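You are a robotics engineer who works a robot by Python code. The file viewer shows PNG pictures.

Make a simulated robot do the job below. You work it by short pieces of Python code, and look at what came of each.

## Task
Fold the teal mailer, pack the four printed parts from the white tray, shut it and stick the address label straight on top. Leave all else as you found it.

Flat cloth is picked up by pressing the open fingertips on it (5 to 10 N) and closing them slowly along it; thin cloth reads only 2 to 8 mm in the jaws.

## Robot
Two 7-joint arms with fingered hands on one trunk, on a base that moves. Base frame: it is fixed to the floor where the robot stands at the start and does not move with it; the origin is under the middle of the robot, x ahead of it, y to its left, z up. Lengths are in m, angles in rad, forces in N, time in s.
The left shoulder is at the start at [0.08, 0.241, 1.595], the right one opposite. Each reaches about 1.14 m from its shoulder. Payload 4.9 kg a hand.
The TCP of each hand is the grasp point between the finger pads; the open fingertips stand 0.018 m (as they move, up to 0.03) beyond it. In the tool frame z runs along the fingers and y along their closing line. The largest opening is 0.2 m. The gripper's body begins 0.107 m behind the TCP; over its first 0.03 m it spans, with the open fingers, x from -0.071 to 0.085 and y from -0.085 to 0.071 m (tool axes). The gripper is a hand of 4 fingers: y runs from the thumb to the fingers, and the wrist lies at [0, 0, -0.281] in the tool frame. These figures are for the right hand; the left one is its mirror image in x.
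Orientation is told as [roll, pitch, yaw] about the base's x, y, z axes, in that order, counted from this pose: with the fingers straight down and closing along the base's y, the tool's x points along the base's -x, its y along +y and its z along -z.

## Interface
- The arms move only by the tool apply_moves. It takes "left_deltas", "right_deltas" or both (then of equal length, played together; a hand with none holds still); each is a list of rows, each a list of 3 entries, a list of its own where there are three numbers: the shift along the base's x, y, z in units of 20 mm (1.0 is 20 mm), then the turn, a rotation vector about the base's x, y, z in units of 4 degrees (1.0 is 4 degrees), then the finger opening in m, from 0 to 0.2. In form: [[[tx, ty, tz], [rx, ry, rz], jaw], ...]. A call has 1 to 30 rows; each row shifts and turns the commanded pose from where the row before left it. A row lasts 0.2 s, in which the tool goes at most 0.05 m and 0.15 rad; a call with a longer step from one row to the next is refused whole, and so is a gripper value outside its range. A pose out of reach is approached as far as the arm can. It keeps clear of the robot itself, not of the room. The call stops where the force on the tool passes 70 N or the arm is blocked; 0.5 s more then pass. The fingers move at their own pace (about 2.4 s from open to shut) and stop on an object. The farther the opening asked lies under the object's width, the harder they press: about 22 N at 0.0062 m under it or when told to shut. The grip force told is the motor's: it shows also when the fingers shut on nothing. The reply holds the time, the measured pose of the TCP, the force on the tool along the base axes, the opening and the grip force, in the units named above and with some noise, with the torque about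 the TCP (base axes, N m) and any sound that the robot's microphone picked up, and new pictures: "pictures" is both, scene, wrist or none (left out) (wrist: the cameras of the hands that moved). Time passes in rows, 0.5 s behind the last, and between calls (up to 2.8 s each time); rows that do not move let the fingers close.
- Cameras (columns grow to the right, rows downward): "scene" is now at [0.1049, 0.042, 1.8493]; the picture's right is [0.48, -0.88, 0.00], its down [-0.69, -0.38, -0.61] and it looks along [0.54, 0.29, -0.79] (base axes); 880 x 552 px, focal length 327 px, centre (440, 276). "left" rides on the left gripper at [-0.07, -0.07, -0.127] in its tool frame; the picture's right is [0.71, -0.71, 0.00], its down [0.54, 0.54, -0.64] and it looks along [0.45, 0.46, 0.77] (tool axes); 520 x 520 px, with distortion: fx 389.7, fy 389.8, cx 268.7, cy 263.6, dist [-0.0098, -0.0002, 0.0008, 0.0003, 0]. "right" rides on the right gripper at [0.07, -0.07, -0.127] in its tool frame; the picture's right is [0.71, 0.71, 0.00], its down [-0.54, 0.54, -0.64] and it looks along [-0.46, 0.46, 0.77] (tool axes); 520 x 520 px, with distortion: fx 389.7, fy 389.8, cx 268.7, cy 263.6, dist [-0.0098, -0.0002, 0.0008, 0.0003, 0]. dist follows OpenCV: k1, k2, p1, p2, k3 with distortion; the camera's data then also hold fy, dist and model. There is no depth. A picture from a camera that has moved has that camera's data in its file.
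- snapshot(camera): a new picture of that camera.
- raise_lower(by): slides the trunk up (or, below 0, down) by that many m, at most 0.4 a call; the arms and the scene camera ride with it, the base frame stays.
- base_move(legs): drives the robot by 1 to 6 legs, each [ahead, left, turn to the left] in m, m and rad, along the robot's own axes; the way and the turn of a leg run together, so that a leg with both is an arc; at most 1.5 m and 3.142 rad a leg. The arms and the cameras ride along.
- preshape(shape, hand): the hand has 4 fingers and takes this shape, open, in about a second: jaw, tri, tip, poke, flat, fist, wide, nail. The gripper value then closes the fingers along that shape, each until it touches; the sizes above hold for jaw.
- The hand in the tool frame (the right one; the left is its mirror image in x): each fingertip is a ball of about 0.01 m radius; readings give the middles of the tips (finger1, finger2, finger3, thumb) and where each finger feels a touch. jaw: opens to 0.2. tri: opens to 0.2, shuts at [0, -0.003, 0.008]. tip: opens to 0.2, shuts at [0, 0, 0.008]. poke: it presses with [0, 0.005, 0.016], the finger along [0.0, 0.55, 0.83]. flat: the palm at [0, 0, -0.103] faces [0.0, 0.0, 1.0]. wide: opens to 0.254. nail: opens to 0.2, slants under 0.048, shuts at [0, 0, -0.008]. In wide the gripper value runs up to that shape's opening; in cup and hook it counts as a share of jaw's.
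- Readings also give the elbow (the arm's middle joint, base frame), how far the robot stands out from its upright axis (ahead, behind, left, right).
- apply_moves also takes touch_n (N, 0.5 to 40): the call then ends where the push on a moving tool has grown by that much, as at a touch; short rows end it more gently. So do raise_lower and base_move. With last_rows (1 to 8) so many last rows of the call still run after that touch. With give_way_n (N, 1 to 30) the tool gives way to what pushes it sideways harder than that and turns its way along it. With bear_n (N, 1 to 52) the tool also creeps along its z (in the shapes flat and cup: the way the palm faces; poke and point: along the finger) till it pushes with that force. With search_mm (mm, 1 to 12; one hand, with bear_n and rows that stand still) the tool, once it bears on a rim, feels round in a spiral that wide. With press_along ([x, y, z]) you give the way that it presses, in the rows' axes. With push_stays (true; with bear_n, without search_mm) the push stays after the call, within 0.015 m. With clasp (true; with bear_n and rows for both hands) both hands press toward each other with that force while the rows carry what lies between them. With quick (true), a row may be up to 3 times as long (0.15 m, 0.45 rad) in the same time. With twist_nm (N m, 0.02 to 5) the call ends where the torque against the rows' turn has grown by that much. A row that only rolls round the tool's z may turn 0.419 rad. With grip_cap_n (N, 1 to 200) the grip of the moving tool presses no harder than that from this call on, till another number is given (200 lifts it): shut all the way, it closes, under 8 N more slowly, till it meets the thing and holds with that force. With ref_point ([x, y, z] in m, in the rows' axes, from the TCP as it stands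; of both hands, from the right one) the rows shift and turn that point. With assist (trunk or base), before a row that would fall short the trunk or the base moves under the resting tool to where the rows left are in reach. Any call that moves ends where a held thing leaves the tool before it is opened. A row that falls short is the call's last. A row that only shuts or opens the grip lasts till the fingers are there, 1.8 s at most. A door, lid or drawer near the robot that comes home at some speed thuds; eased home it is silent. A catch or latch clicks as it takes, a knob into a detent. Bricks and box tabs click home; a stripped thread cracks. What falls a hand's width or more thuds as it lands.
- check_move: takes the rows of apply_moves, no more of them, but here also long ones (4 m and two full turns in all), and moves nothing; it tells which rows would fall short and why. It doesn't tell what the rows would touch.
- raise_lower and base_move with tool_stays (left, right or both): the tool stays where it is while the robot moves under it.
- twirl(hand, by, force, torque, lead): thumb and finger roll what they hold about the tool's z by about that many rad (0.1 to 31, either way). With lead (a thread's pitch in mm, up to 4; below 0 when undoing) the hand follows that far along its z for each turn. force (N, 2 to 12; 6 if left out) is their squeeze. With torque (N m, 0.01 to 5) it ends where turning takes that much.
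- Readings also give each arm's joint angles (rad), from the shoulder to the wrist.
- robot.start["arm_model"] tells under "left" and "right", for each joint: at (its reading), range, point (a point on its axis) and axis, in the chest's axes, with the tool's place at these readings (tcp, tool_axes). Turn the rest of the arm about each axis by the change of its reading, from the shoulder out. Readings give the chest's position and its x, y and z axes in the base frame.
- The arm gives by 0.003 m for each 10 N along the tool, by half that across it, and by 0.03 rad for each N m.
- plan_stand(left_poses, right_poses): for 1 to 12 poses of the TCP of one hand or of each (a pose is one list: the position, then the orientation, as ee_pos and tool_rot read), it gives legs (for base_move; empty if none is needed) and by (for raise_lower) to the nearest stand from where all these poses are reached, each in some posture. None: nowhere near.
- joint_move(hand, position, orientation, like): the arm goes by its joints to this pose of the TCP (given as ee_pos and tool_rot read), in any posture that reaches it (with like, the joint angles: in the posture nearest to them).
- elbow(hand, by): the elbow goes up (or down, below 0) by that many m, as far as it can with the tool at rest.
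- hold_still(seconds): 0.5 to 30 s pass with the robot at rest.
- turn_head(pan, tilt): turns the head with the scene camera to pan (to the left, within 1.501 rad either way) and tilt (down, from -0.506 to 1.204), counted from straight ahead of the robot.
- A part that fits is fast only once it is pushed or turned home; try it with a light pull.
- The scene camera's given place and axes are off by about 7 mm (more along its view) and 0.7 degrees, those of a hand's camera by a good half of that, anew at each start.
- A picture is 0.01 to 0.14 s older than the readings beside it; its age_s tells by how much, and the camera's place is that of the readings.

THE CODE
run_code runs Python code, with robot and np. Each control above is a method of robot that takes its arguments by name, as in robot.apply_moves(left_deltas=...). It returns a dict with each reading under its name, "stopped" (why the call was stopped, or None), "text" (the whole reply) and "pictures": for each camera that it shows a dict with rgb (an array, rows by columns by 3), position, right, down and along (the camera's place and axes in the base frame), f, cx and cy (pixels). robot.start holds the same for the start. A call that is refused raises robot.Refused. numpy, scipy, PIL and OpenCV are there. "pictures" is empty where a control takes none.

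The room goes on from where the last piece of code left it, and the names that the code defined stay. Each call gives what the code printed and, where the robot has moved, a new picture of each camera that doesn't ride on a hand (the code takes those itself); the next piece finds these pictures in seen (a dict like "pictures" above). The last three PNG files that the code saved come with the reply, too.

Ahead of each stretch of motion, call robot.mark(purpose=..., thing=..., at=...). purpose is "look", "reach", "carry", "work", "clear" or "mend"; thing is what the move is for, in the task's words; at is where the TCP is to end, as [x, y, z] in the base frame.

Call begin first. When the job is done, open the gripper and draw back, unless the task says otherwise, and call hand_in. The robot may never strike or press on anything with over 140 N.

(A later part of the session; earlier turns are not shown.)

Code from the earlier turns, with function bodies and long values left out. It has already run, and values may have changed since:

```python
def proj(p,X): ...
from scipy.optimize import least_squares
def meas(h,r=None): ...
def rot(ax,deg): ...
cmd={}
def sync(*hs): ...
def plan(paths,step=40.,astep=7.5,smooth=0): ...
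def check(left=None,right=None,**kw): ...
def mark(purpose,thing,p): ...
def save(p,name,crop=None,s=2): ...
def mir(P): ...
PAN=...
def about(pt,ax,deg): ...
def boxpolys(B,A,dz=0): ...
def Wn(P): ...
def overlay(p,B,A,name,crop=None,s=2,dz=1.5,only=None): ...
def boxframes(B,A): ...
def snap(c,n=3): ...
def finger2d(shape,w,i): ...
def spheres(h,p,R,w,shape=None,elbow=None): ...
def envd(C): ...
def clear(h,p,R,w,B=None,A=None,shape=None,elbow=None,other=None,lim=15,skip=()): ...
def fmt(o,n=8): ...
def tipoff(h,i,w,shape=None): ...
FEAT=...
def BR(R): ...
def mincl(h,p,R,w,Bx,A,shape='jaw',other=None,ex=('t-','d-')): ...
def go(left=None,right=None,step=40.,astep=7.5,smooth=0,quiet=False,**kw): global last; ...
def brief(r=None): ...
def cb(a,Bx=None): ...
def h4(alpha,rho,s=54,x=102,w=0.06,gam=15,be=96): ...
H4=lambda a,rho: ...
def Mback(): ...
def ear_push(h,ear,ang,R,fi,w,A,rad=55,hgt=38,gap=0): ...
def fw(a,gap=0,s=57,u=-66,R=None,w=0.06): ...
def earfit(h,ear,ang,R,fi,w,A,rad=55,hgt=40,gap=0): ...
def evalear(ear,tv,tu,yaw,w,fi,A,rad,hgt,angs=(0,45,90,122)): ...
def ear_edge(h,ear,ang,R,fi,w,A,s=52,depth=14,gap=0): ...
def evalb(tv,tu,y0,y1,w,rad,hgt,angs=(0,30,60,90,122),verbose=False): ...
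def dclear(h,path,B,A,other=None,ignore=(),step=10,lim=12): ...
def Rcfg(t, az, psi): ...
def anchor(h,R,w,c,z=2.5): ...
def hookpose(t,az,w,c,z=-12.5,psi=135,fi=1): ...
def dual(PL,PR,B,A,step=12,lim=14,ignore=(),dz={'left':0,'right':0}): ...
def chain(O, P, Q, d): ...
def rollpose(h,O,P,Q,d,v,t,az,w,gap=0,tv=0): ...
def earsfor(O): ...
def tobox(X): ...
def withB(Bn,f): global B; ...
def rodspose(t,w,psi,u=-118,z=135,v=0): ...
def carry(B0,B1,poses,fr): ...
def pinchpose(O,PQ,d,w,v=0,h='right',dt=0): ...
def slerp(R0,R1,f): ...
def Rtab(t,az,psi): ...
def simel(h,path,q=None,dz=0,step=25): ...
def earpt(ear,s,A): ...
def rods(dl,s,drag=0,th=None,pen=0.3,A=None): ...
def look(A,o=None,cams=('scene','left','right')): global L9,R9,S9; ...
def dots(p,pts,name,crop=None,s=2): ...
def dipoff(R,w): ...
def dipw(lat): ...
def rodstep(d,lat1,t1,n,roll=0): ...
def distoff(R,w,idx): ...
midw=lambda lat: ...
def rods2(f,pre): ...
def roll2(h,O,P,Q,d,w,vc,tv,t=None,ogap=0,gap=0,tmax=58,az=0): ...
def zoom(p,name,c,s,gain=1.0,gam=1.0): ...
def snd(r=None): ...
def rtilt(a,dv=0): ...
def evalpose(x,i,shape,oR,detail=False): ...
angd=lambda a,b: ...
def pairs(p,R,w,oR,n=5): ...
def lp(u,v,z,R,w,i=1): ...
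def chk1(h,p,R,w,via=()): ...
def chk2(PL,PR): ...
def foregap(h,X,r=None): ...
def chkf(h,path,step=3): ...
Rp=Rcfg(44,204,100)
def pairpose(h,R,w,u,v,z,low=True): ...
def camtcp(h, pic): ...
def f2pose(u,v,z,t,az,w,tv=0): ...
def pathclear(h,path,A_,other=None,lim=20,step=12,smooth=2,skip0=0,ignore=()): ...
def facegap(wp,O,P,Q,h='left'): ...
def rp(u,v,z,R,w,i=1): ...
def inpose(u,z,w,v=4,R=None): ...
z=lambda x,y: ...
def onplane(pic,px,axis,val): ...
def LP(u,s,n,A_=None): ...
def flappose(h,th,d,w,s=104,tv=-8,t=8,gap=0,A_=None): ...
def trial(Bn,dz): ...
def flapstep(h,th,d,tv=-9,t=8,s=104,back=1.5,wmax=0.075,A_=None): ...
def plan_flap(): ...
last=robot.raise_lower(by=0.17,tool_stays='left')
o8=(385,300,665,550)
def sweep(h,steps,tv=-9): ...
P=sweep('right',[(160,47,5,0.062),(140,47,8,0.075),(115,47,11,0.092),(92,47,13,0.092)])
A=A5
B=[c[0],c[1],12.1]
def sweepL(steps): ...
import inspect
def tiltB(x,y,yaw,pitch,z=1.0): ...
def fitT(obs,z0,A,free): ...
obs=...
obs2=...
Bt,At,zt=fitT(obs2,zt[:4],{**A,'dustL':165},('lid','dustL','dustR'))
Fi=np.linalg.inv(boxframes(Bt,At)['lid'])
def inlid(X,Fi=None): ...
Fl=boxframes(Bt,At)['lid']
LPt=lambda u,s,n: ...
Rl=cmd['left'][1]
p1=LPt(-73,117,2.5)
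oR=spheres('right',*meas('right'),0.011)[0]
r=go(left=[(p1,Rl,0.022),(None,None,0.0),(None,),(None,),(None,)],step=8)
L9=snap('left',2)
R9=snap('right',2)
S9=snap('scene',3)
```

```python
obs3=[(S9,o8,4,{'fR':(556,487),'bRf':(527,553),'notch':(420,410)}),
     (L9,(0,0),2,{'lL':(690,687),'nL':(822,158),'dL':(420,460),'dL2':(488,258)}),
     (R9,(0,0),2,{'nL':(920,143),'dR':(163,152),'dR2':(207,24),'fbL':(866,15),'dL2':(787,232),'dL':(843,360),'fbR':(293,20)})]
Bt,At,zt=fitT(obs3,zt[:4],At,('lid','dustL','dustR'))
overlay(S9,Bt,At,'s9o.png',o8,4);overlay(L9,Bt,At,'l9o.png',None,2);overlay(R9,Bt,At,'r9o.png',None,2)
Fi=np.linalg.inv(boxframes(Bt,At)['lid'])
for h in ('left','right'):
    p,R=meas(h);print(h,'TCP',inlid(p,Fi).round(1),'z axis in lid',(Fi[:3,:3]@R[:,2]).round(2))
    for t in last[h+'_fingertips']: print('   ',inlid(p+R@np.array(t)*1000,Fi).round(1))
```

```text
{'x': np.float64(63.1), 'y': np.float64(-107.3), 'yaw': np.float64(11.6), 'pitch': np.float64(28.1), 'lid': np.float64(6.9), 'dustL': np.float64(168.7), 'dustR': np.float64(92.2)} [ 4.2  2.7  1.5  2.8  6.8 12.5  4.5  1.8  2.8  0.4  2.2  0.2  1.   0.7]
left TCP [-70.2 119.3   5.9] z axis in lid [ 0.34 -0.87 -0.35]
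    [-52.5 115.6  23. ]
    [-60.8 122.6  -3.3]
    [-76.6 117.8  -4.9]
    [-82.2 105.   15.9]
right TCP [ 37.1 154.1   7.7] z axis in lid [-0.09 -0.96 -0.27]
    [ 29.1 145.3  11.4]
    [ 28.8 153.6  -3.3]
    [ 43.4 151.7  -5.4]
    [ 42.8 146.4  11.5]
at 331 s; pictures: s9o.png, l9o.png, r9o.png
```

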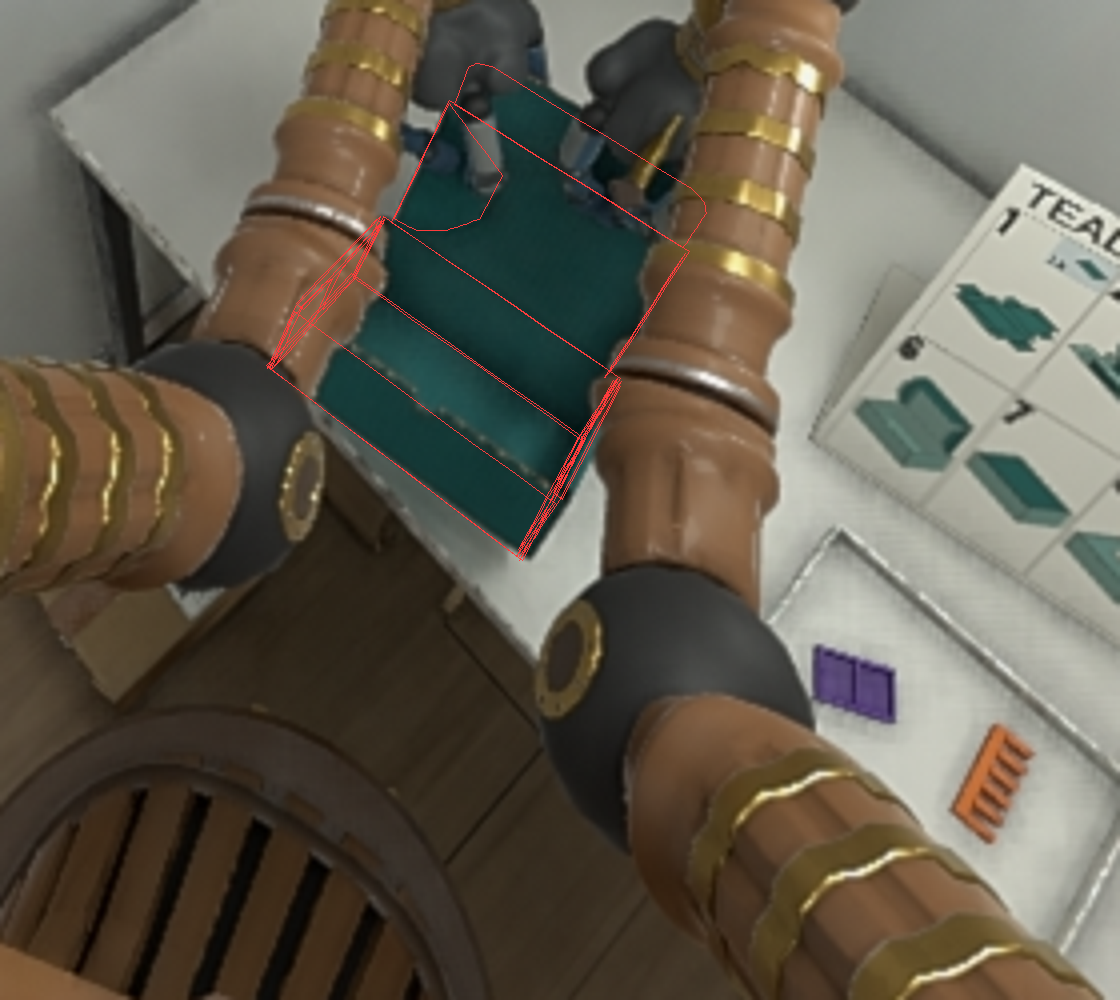

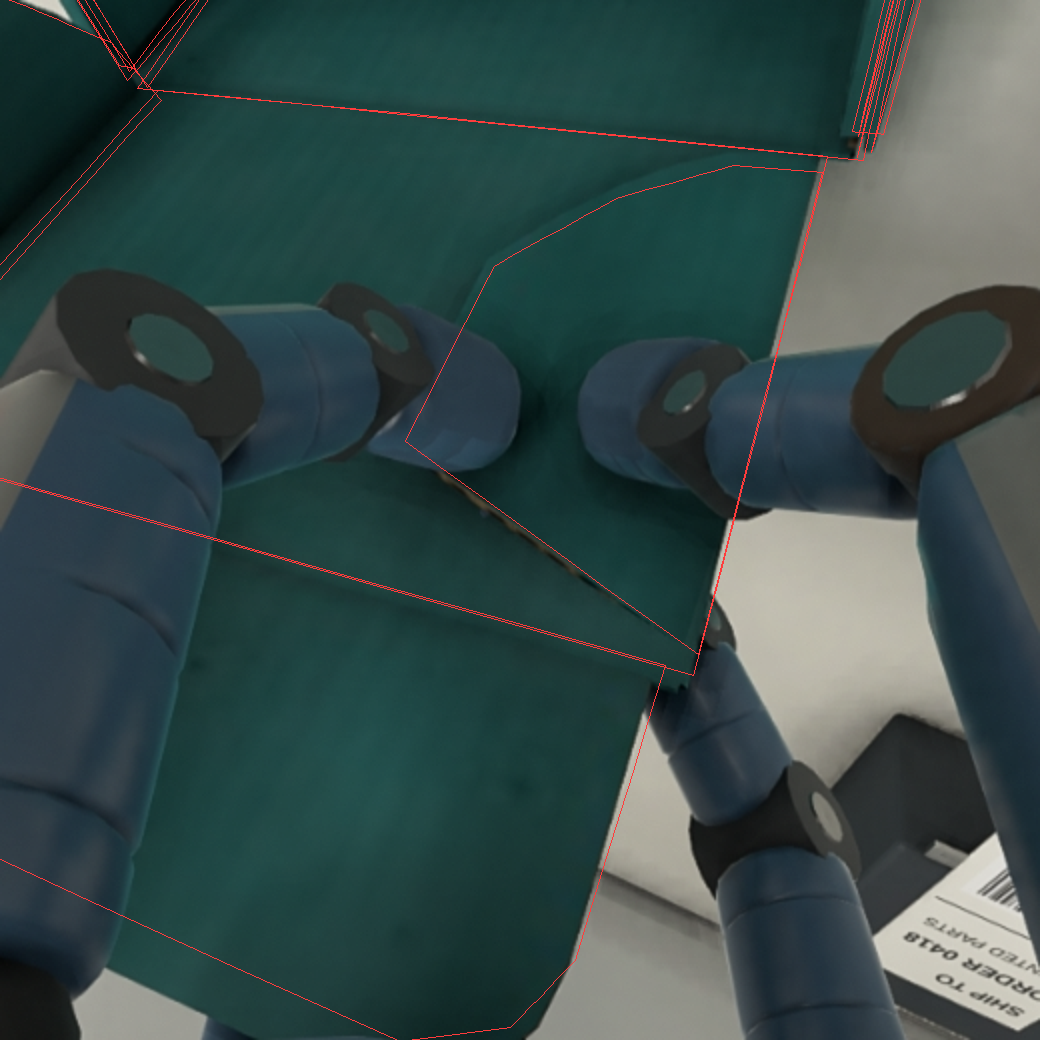

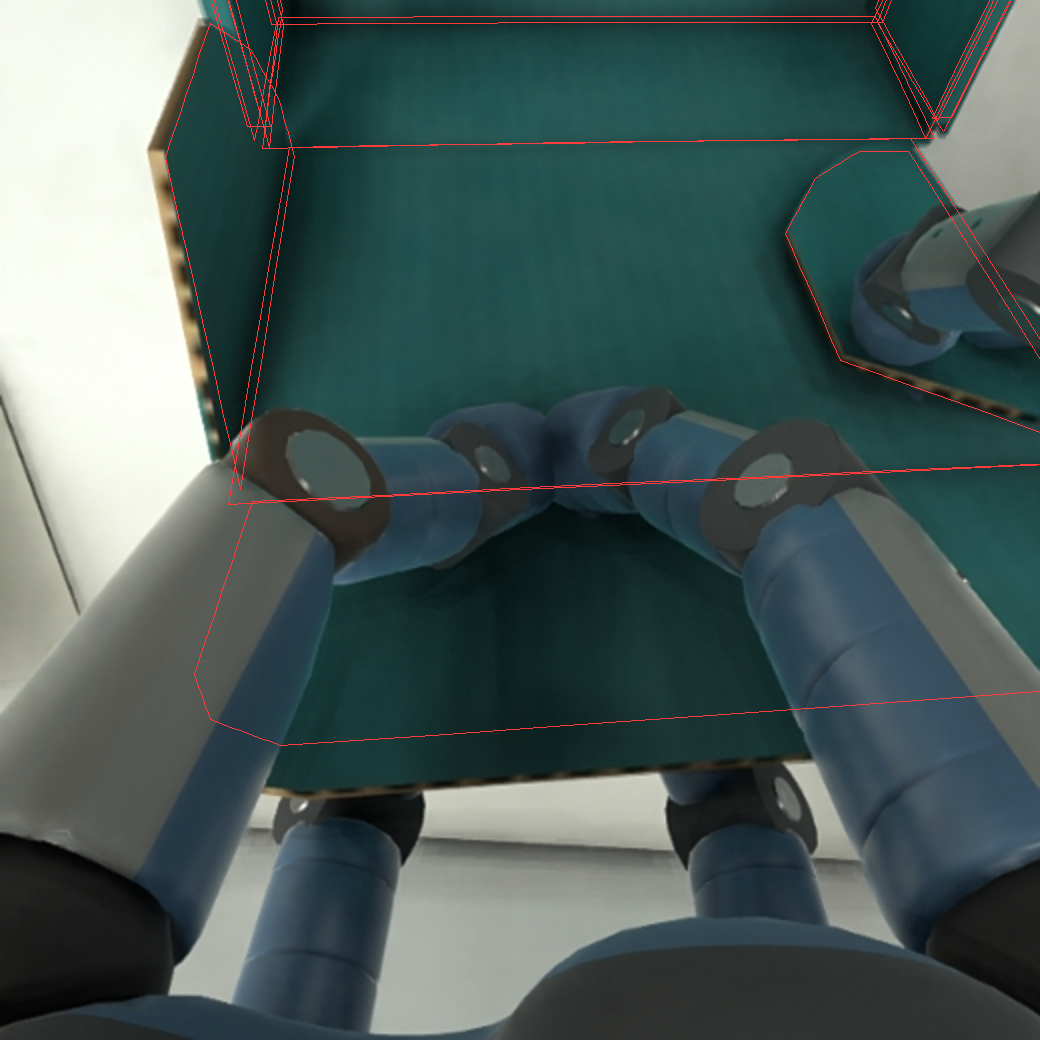

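```python
Fl=boxframes(Bt,At)['lid'];At['tuck']=14
oR=spheres('right',*meas('right'),0.011)[0]
p0,Rl=cmd['left'][0].copy(),cmd['left'][1]
Q1=(p0,Rl,0.06)
Q2=(p0+Fl[:3,:3]@[-14,42,8],Rl,0.06)
Q3=(p0+Fl[:3,:3]@[-110,52,8],Rl,0.06)
Bn=[55.,-28.,11.]
B_old=B;B=Bn
Ranc=Rcfg(35,180,45);anc=pairpose('left',Ranc,0.12,-118,-8,85,low=False)
wait=(anc[0]+BR(np.eye(3))@[-35,0,45],Ranc,0.12)
print('anchor',tobox(anc[0]).round(),[tobox(anc[0]+Ranc@tipoff('left',i,0.12)).round() for i in range(4)])
An={**A,'dustL':88,'dustR':92,'lid':-10,'tuck':8}
print(fmt(clear('left',*anc,B,An,lim=20),10))
seq=plan({'left':[Q1,Q2,Q3,wait]},15,4,2)['left']
for s in seq:
    print(s[0].round(),(s[0]+s[1]@[0,0,-281]).round(),fmt(clear('left',*s,Bt,{**At,'dustL':90},None,None,oR,lim=12),6))
# right: where the grip should be for the box flat at Bn
Fo=boxframes(B_old,A)['tuck'];Fn=boxframes(Bn,An)['tuck']
Hr=np.eye(4);Hr[:3,:3]=cmd['right'][1];Hr[:3,3]=[65.5,71.9,224.9]
Hn=Fn@np.linalg.inv(Fo)@Hr;print(Hn.round(2),meas('right')[0])
check(left=[Q1,Q2,Q3,wait],right=[(None,),(None,),(None,),(Hn[:3,3]+[0,0,8],Hn[:3,:3],0.0)])
```

```text
anchor [-163.   -8.   64.] [array([-118.,  -57.,   85.]), array([-118.,   41.,   85.]), array([-199.,   41.,   28.]), array([-199.,  -57.,   28.])]
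f2t-outL:-0 f1t-outL:-0 f2t-topL:-0 f1t-topL:-0 f2t-inL:3 f1t-inL:3 f1t-feL:3 f2t-beL:3 f2d-dustL:6 f2m-dustL:6
[-37.  33. 170.] [-134.   26.  433.] f4m-dustL:-12 f2t-lid:-10 f3t-lid:-8 f2d-lid:-7 f2m-lid:-5 f2m-tuck:-4
[-39.  33. 175.] [-136.   27.  439.] f4d-dustL:-12 f4t-dustL:-8 f4m-dustL:-4 f2t-lid:7 f2p-tuck:8 f2t-tuck:8
[-43.  35. 184.] [-139.   29.  448.] f4t-dustL:-11 f4d-dustL:-9 f4m-dustL:-1 f2t-lid:5 f2t-tuck:5 palm-hand:9
[-48.  37. 197.] [-145.   31.  460.] f4t-dustL:-12 f4d-dustL:-4 f4m-dustL:4 f2t-tuck:6 f2t-lid:8 f3t-lid:9
[-56.  38. 206.] [-153.   32.  470.] f4t-dustL:-6 f4d-dustL:5 f2t-tuck:6 f3t-lid:10 f2d-tuck:12 f3t-dustL:12
[-67.  38. 212.] [-164.   31.  475.] f4t-dustL:6 f2t-tuck:7
[-80.  36. 214.] [-177.   29.  477.] f2t-tuck:7
[-93.  34. 215.] [-190.   27.  479.] f2t-tuck:7
[-107.   31.  216.] [-204.   25.  480.] f2t-tuck:10
[-121.   29.  218.] [-217.   23.  481.] 
[-133.   27.  218.] [-230.   20.  482.] 
[-142.   22.  216.] [-239.   15.  479.] 
[-146.   15.  208.] [-249.    5.  469.] 
[-146.    5.  198.] [-256.   -7.  456.] 
[-145.   -5.  187.] [-261.  -19.  442.] 
[-144.  -14.  176.] [-266.  -31.  428.] 
[-143.  -24.  164.] [-271.  -44.  414.] 
[-142.  -34.  153.] [-277.  -56.  399.] 
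[-141.  -44.  142.] [-282.  -68.  384.] 
[-140.  -54.  131.] [-287.  -80.  369.] 
[-139.  -64.  120.] [-292.  -92.  354.] 
[-138.  -74.  109.] [-296. -104.  339.] 
[[ -0.56  -0.82  -0.08  68.81]
 [ -0.82   0.57  -0.07  89.25]
 [  0.1    0.02  -0.99 223.63]
 [  0.     0.     0.     1.  ]] [ 65.1286  67.8227 204.7   ]
10 rows: every row is in reach
left fingertips at the last pose, as now bent (base frame): [[0.574, 0.521, 0.966], [0.595, 0.538, 0.962], [0.588, 0.549, 0.953], [0.565, 0.543, 0.947]]
right fingertips at the last pose, as now bent (base frame): [[0.78, 0.392, 1.054], [0.796, 0.4, 1.057], [0.802, 0.387, 1.055], [0.787, 0.38, 1.055]]
at 331 s; pictures: scene
```

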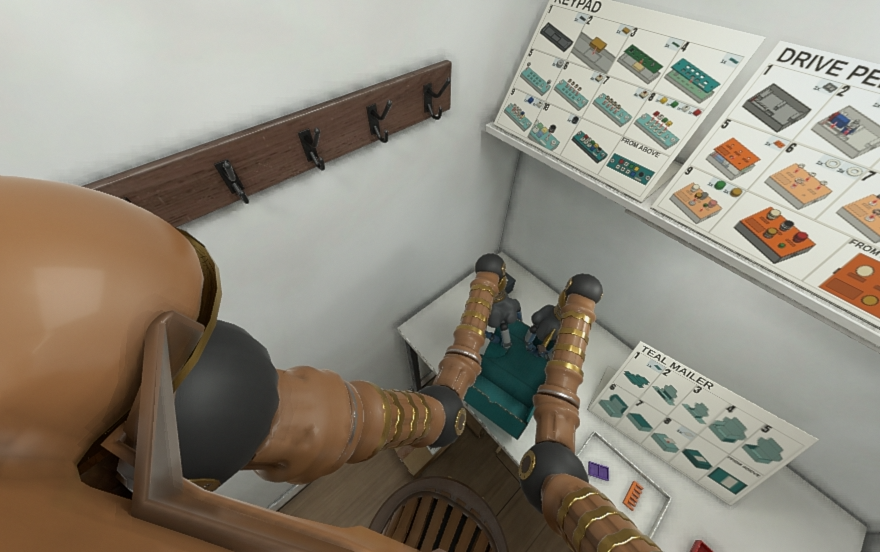

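```python
mark('clear','left dust flap of the teal mailer',Q3[0])
r=go(left=[Q1,(None,),Q2,Q3],step=18,astep=5,smooth=1);snd(r)
sync('right');cmd['right'][2]=0.0
pr=cmd['right'][0].copy()
mark('mend','teal mailer, tipped back: set it flat',Hn[:3,3])
midL=((Q3[0]+wait[0])/2+[-12,0,5],slerp(Q3[1],wait[1],0.5),0.12)
r=go(left=[midL,wait],right=[(pr+[1,6,24],slerp(cmd['right'][1],Hn[:3,:3],0.5),0.0,6),(Hn[:3,3]+[0,0,5],Hn[:3,:3],0.0,5)],step=20,astep=4,smooth=1);snd(r)
look(An,cams=('scene','left','right'))
```

```text
t=334.9 
 L p[-145.3   25.2  220.6] z[ 0.35  0.02 -0.94] F[-0.4 -0.2  0.6] w0.0618 g0.0 el[  26. -301.  494.] 
 R p[ 64.8  67.3 204.7] z[-0.06 -0.18 -0.98] F[-0.1  0.8  4. ] w0.0091 g22.6 el[ 272. -259.  492.] touch [None, [57.0, 72.0, 201.0], [67.0, 73.0, 200.0], None]
SOUND: []
t=337.3 
 L p[-136.4  -74.5  108.9] z[ 0.56  0.11 -0.82] F[-0.3 -0.4 -0.6] w0.1192 g0.1 el[   6. -378.  460.] 
 R p[ 68.8  86.4 228.3] z[-0.08 -0.07 -0.99] F[ 0.2 -0.5  0.5] w0.0073 g16.1 el[ 281. -265.  484.] touch [None, [60.0, 89.0, 225.0], [71.0, 93.0, 222.0], None]
SOUND: []
at 337 s; pictures: scene, s9o.png, l9o.png, r9o.png
```

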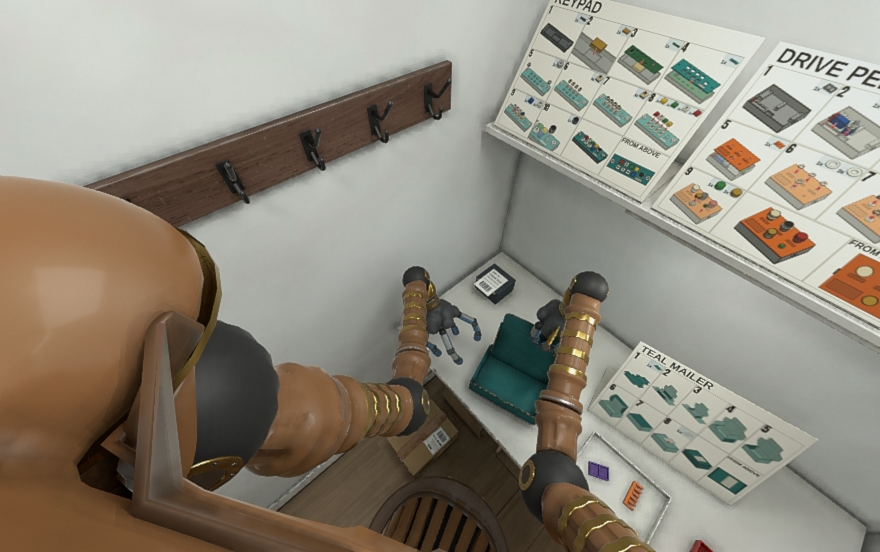

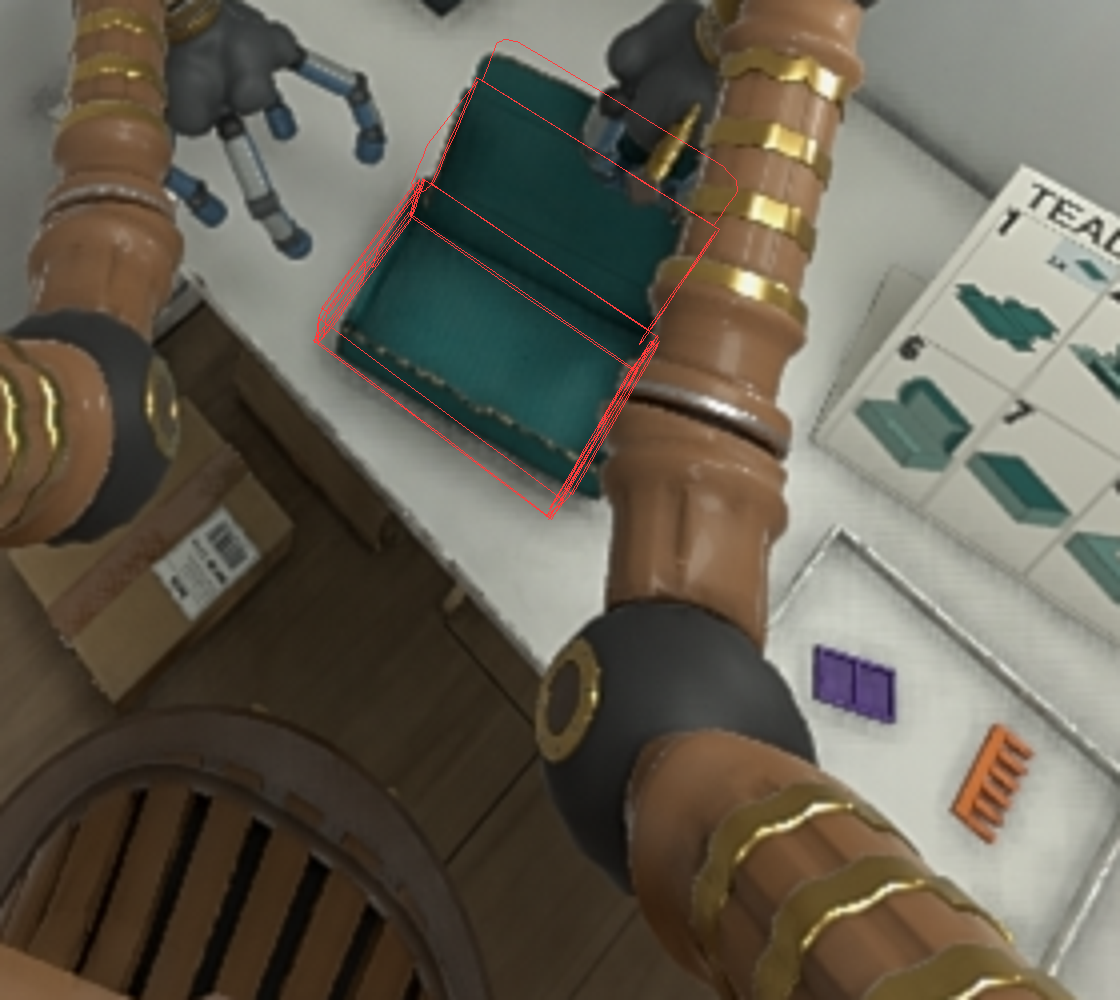

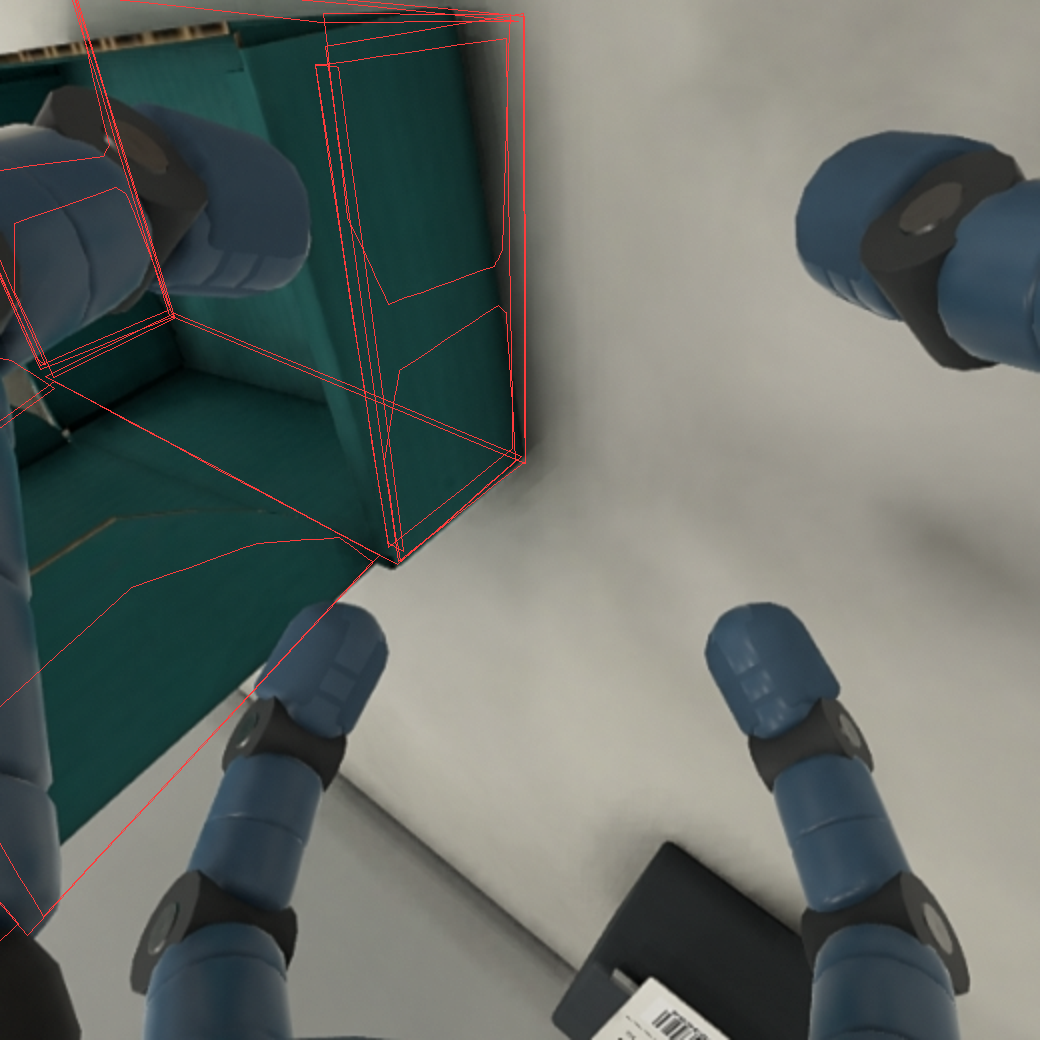

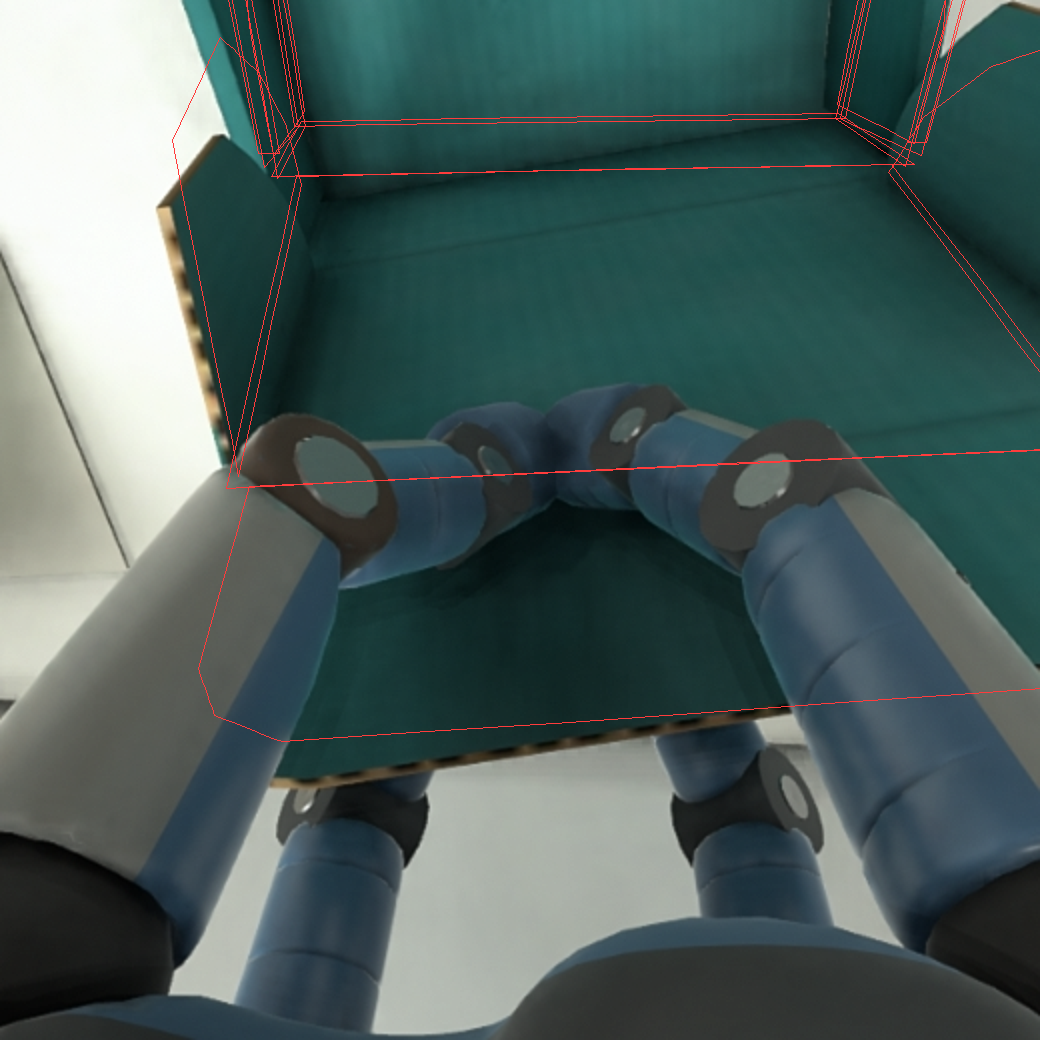

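```python
def freeB(x,y,yaw,z,pitch,roll):
    M0=np.eye(4);M0[:3,:3]=rot([0,0,1],yaw);M0[:3,3]=[x,y,z]
    Mt=M0@about([0,0,0],[-1,0,0],pitch)@about([0,0,0],[0,1,0],roll)@np.linalg.inv(M0)
    return [x,y,yaw,z,Mt]
def fit6(obs,z0,A,free):
    def un(z):
        A2=dict(A);A2.update(dict(zip(free,z[6:])));return freeB(*z[:6]),A2
    def f(z):
        B2,A2=un(z);F=boxframes(B2,A2);o=[]
        for p,org,s,d in obs:
            for k,px in d.items():
                pn,a,b=FEAT[k];X=(F[pn]@[a,b,1.0,1])[:3];o+=list(proj(p,Wn(X))-(np.array(org[:2])+np.array(px)/s))
        return np.array(o)
    s=least_squares(f,list(z0)+[A.get(k,0) for k in free],loss='soft_l1');print({k:round(float(v),1) for k,v in zip(['x','y','yaw','z','pitch','roll']+list(free),s.x)},np.round(np.linalg.norm(s.fun.reshape(-1,2),axis=1),1))
    return un(s.x)+(s.x,)
LAB2=L9;SLAB=S9
obs4=[(S9,o8,4,{'bRf':(592,500),'bLf':(335,355),'fL':(343,326),'notch':(462,405),'tL':(488,53)}),
      (L9,(0,0),2,{'fL':(228,30),'cLb':(525,455),'bL':(393,567),'fbR':(183,367),'dL2':(115,518),'nR':(70,440)}),
      (R9,(0,0),2,{'dR':(172,208),'dR2':(224,137),'fbR':(323,200),'fbL':(828,115),'dL2':(1005,8)})]
B6,A6,z6=fit6(obs4,[70,-20,20,3,5,0],An,('lid','dustL','dustR','tuck'))
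overlay(S9,B6,A6,'s9o.png',o8,4);overlay(L9,B6,A6,'l9o.png',None,2);overlay(R9,B6,A6,'r9o.png',None,2)
print(boxpolys(B6,A6)['base'].round())
```

```text
{'x': 63.9, 'y': -12.1, 'yaw': 18.9, 'z': 7.3, 'pitch': 3.4, 'roll': -1.3, 'lid': 2.0, 'dustL': 100.0, 'dustR': 91.1, 'tuck': 4.4} [0.7 0.7 0.6 2.4 0.1 1.  1.8 5.4 1.7 2.4 2.4 0.9 2.7 1.4 4.5 3.1]
[[ -21. -120.    9.]
 [ 197.  -44.   14.]
 [ 149.   95.    6.]
 [ -69.   20.    0.]]
at 337 s; pictures: s9o.png, l9o.png, r9o.png
```

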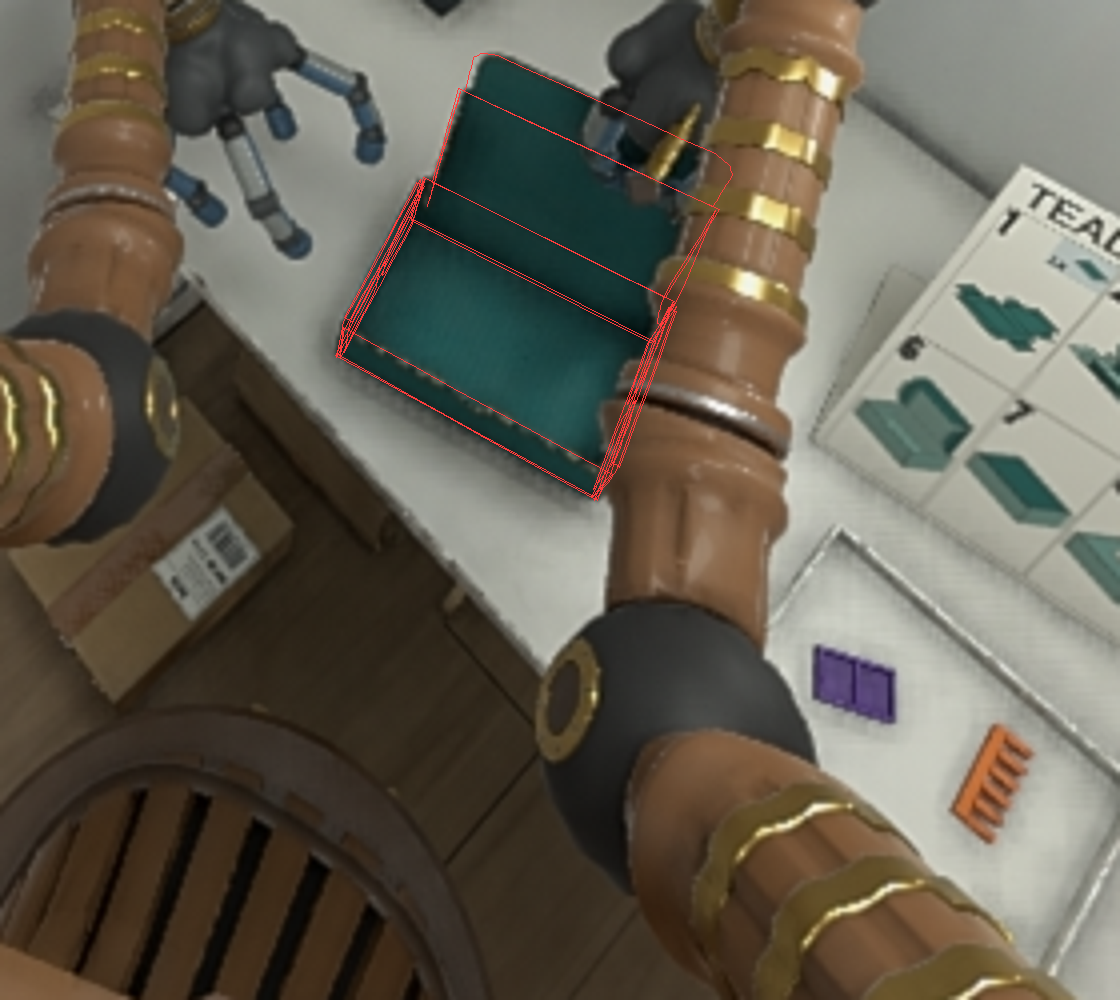

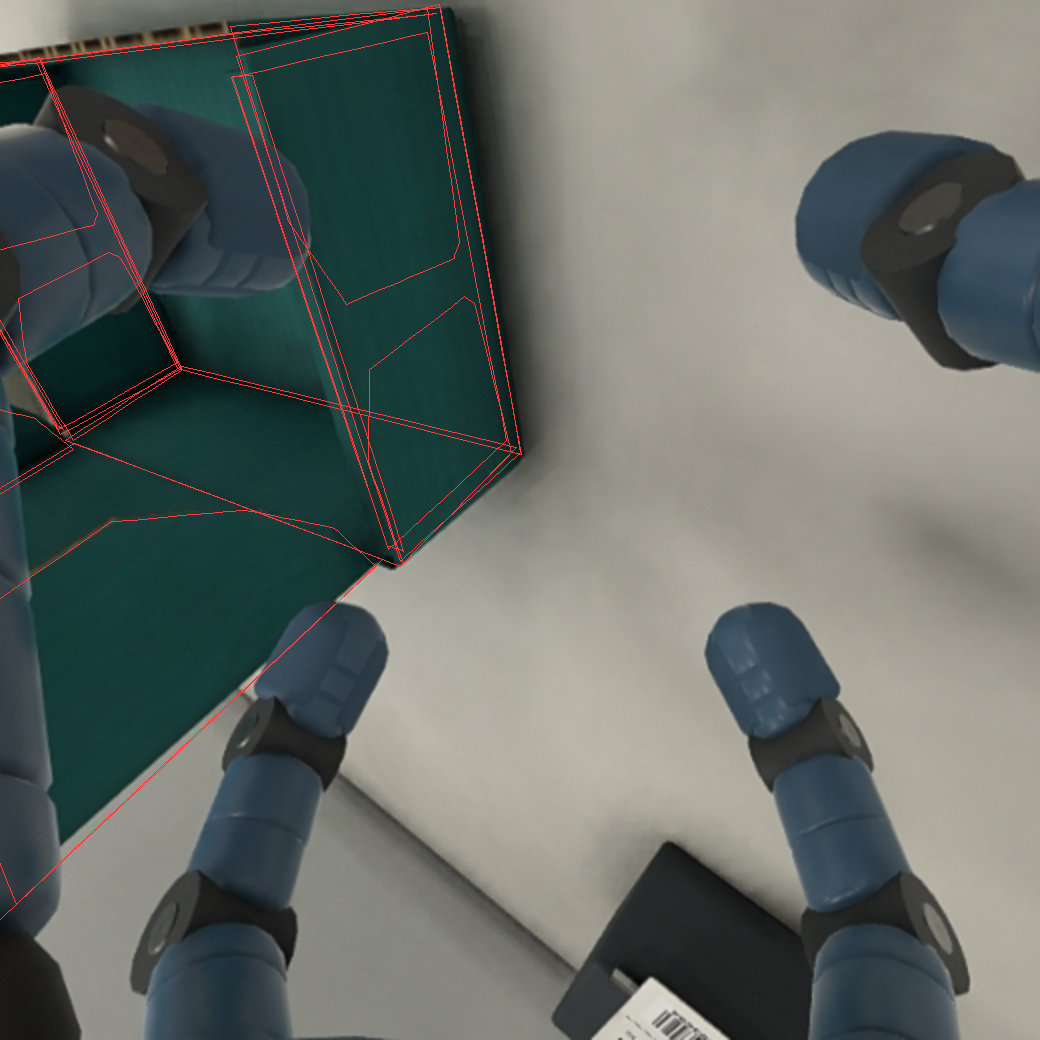

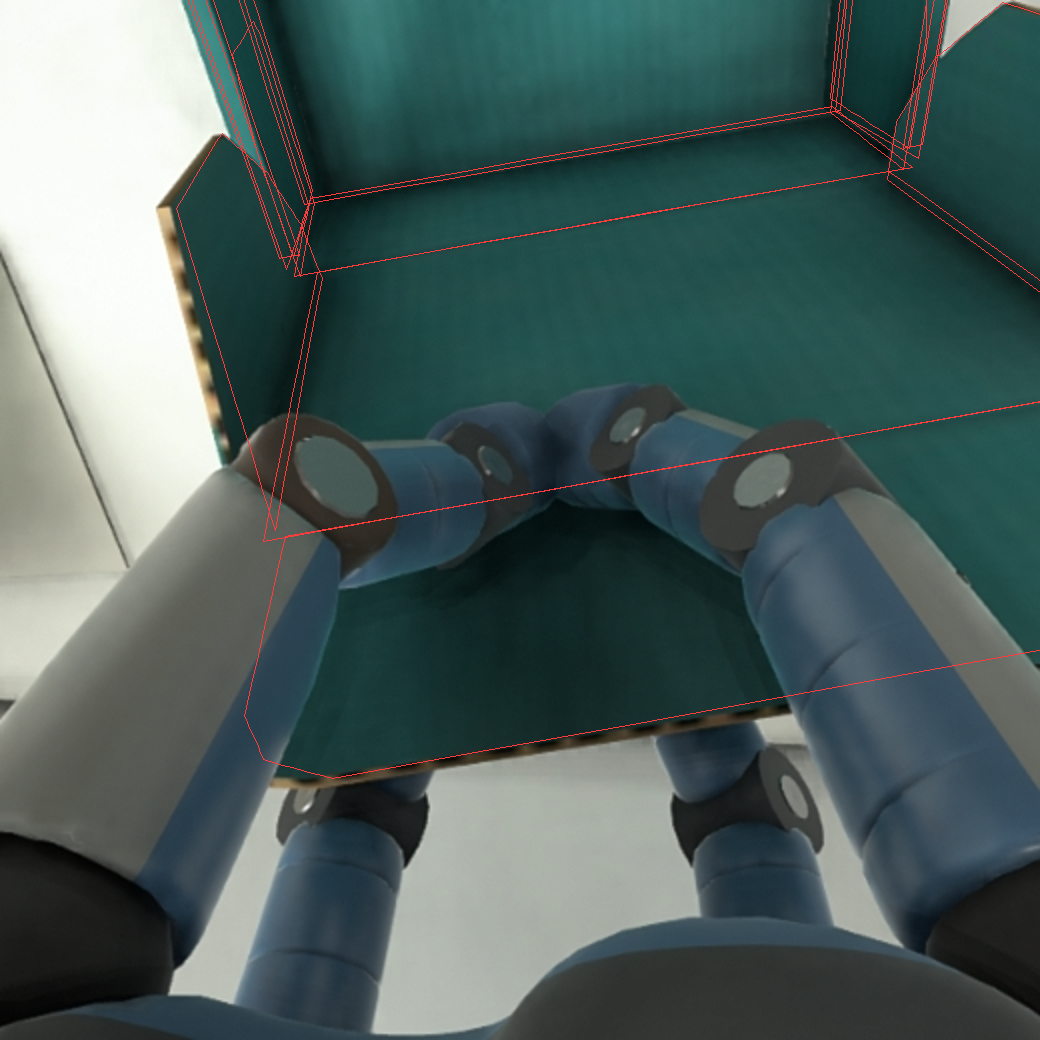

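```python
Fb=boxframes(B6,A6)['base'];c=(Fb@[-115,75,0,1])[:3]
yaw=18.9;ctr=c-rot([0,0,1],yaw)@[-115,75,0]
B=[float(ctr[0]),float(ctr[1]),yaw];A={**A6}
M=boxframes(B,A)['base']@np.linalg.inv(Fb)
pr,Rr=cmd['right'][0],cmd['right'][1]
pf=(M@np.r_[pr,1])[:3];Rf=M[:3,:3]@Rr
print(B,pr.round(1),pf.round(1))
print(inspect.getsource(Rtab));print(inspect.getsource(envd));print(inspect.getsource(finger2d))
Rp=Rtab(0,0,135-12)
over=(np.array([410,-15,150.]),Rp,0.085)
P=[(pf,Rf,0.0,4),(pf,Rf,0.06),(pf+BR(np.eye(3))@[12,0,18],Rf,0.06),(pf+BR(np.eye(3))@[135,-4,28],Rf,0.07),(np.array([320,55,235.]),slerp(Rf,Rp,0.6),0.085),over]
for s in plan({'right':P},25,5,2)['right']:
    print(s[0].round(),fmt(clear('right',*s,B,A,lim=25),6))
check(right=P)
```

```text
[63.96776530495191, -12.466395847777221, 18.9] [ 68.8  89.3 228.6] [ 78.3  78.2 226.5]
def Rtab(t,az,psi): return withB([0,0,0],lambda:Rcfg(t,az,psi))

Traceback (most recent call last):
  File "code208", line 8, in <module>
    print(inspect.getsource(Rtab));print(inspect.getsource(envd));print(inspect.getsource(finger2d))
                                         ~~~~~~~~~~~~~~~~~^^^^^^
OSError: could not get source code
at 337 s; pictures: none, as the robot has not moved
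```

```python
Rp=Rtab(0,0,135-12)
over=(np.array([405,-25,150.]),Rp,0.085)
P=[(pf-[0,0,1.5],Rf,0.0,4),(None,None,0.06),(pf+BR(np.eye(3))@[12,0,20],Rf,0.06),(pf+BR(np.eye(3))@[135,-4,30],Rf,0.07),(np.array([320,45,240.]),slerp(Rf,Rp,0.6),0.085),over]
for s in plan({'right':P},25,5,2)['right']:
    print(s[0].round(),fmt(clear('right',*s,B,A,lim=25),6))
check(right=P)
print(list(envd(np.zeros((1,3))).keys()))
for sh in ('jaw','tri','tip'):
    try: print(sh,[np.round(finger2d(sh,0.04,i)).tolist() for i in range(4)])
    except Exception as e: print(sh,e)
```

```text
[ 69.  89. 229.] f1d-tuck:-12 f4t-tuck:-11 f1t-tuck:-10 f1m-tuck:-8 f4d-tuck:-8 f4t-lid:-5
[ 71.  86. 228.] f4t-tuck:-12 f1t-tuck:-11 f1d-tuck:-9 f4t-lid:-7 f1t-lid:-5 f4d-tuck:-4
[ 74.  84. 227.] f1t-tuck:-11 f4t-tuck:-9 f4t-lid:-6 f1t-lid:-6 f1d-tuck:-5 f3t-tuck:-2
[ 76.  81. 226.] f1t-tuck:-8 f3t-tuck:-6 f4t-tuck:-5 f1t-lid:-5 f3t-lid:-5 f4t-lid:-4
[ 78.  80. 227.] f3t-tuck:-8 f3t-lid:-6 f2t-tuck:-6 f1t-tuck:-5 f2t-lid:-4 f4t-tuck:-3
[ 83.  80. 232.] f3t-tuck:9 f3t-lid:10 f1t-tuck:13 f3d-tuck:15 f1t-lid:17 f2t-tuck:18
[ 95.  84. 241.] f3t-tuck:9 f3t-lid:13 f1t-tuck:13 f3d-tuck:15 f2t-tuck:18 f1d-tuck:19
[114.  90. 247.] f1t-tuck:17 f3t-tuck:17 f3t-lid:21 f2t-tuck:21 f1d-tuck:22 f4t-dustR:24
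[137.  97. 251.] f1t-tuck:17 f2t-tuck:21 f1d-tuck:22
[160. 104. 253.] f1t-tuck:18 f2t-tuck:20 f1d-tuck:23
[183. 110. 254.] f1t-tuck:24
[205. 111. 255.] 
[226. 105. 253.] 
[245.  94. 251.] 
[264.  82. 248.] 
[282.  69. 246.] 
[301.  57. 242.] 
[318.  45. 235.] 
[334.  33. 224.] 
[348.  22. 210.] 
[362.  10. 195.] 
[377.  -2. 180.] 
[391. -13. 165.] 
[405. -25. 150.] 
18 rows: every row is in reach
right fingertips at the last pose, as now bent (base frame): [[0.769, 0.042, 0.991], [0.784, 0.044, 0.996], [0.788, 0.029, 0.995], [0.771, 0.028, 0.992]]
['table', 'wallL', 'wallB', 'card', 'disp', 'label', 'tray', 'shelf', 'torso']
jaw [[[50.0, -105.0], [67.0, -46.0], [49.0, -8.0], [30.0, 8.0]], [[50.0, -105.0], [67.0, -46.0], [49.0, -8.0], [30.0, 8.0]], [[50.0, -105.0], [67.0, -46.0], [49.0, -8.0], [30.0, 8.0]], [[50.0, -105.0], [67.0, -46.0], [49.0, -8.0], [30.0, 8.0]]]
tri [[[50.0, -105.0], [67.0, -46.0], [49.0, -8.0], [30.0, 8.0]], [[50.0, -105.0], [67.0, -46.0], [49.0, -8.0], [30.0, 8.0]], [[50.0, -105.0], [67.0, -46.0], [49.0, -8.0], [30.0, 8.0]], [[50.0, -105.0], [67.0, -46.0], [49.0, -8.0], [30.0, 8.0]]]
tip [[[50.0, -105.0], [97.0, -66.0], [128.0, -34.0], [146.0, -13.0]], [[50.0, -105.0], [67.0, -46.0], [49.0, -8.0], [30.0, 8.0]], [[50.0, -105.0], [97.0, -66.0], [128.0, -34.0], [146.0, -13.0]], [[50.0, -105.0], [67.0, -46.0], [49.0, -8.0], [30.0, 8.0]]]
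at 337 s; pictures: scene
```

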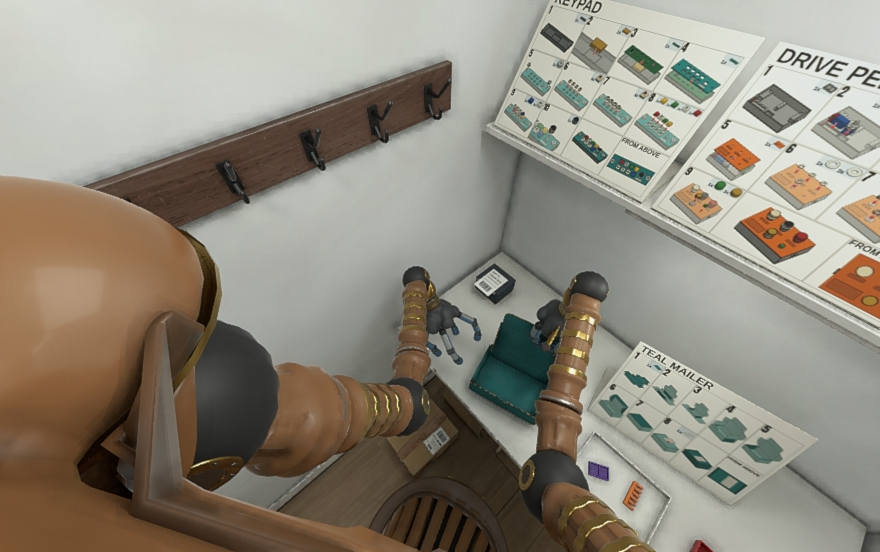

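```python
mark('mend','teal mailer: set it flat',P[0][0])
r=go(right=[P[0]],astep=1.5,quiet=True)
mark('reach','printed parts in the white tray',over[0])
r=go(right=[P[1],(None,)]+P[2:],step=30,astep=5,smooth=2);snd(r)
S9=snap('scene',3);R9=snap('right',2);L9=snap('left',2)
overlay(S9,B,A,'s9o.png',o8,4);overlay(L9,B,A,'l9o.png',None,2);save(R9,'r9.png',None,2)
```

```text
! right off cmd by [-5.1 -2.   2.9] deg 0.6
t=342.7 
 L p[-135.6  -75.6  107.5] z[ 0.56  0.11 -0.82] F[-0.2 -0.4 -0.9] w0.1192 g0.1 el[   5. -372.  460.] 
 R p[404.5 -26.  146.9] z[-0.    0.01 -1.  ] F[-1.  -0.6  0. ] w0.0849 g0.0 el[ 599. -394.  445.] 
SOUND: []
at 343 s; pictures: scene, s9o.png, l9o.png, r9.png
```

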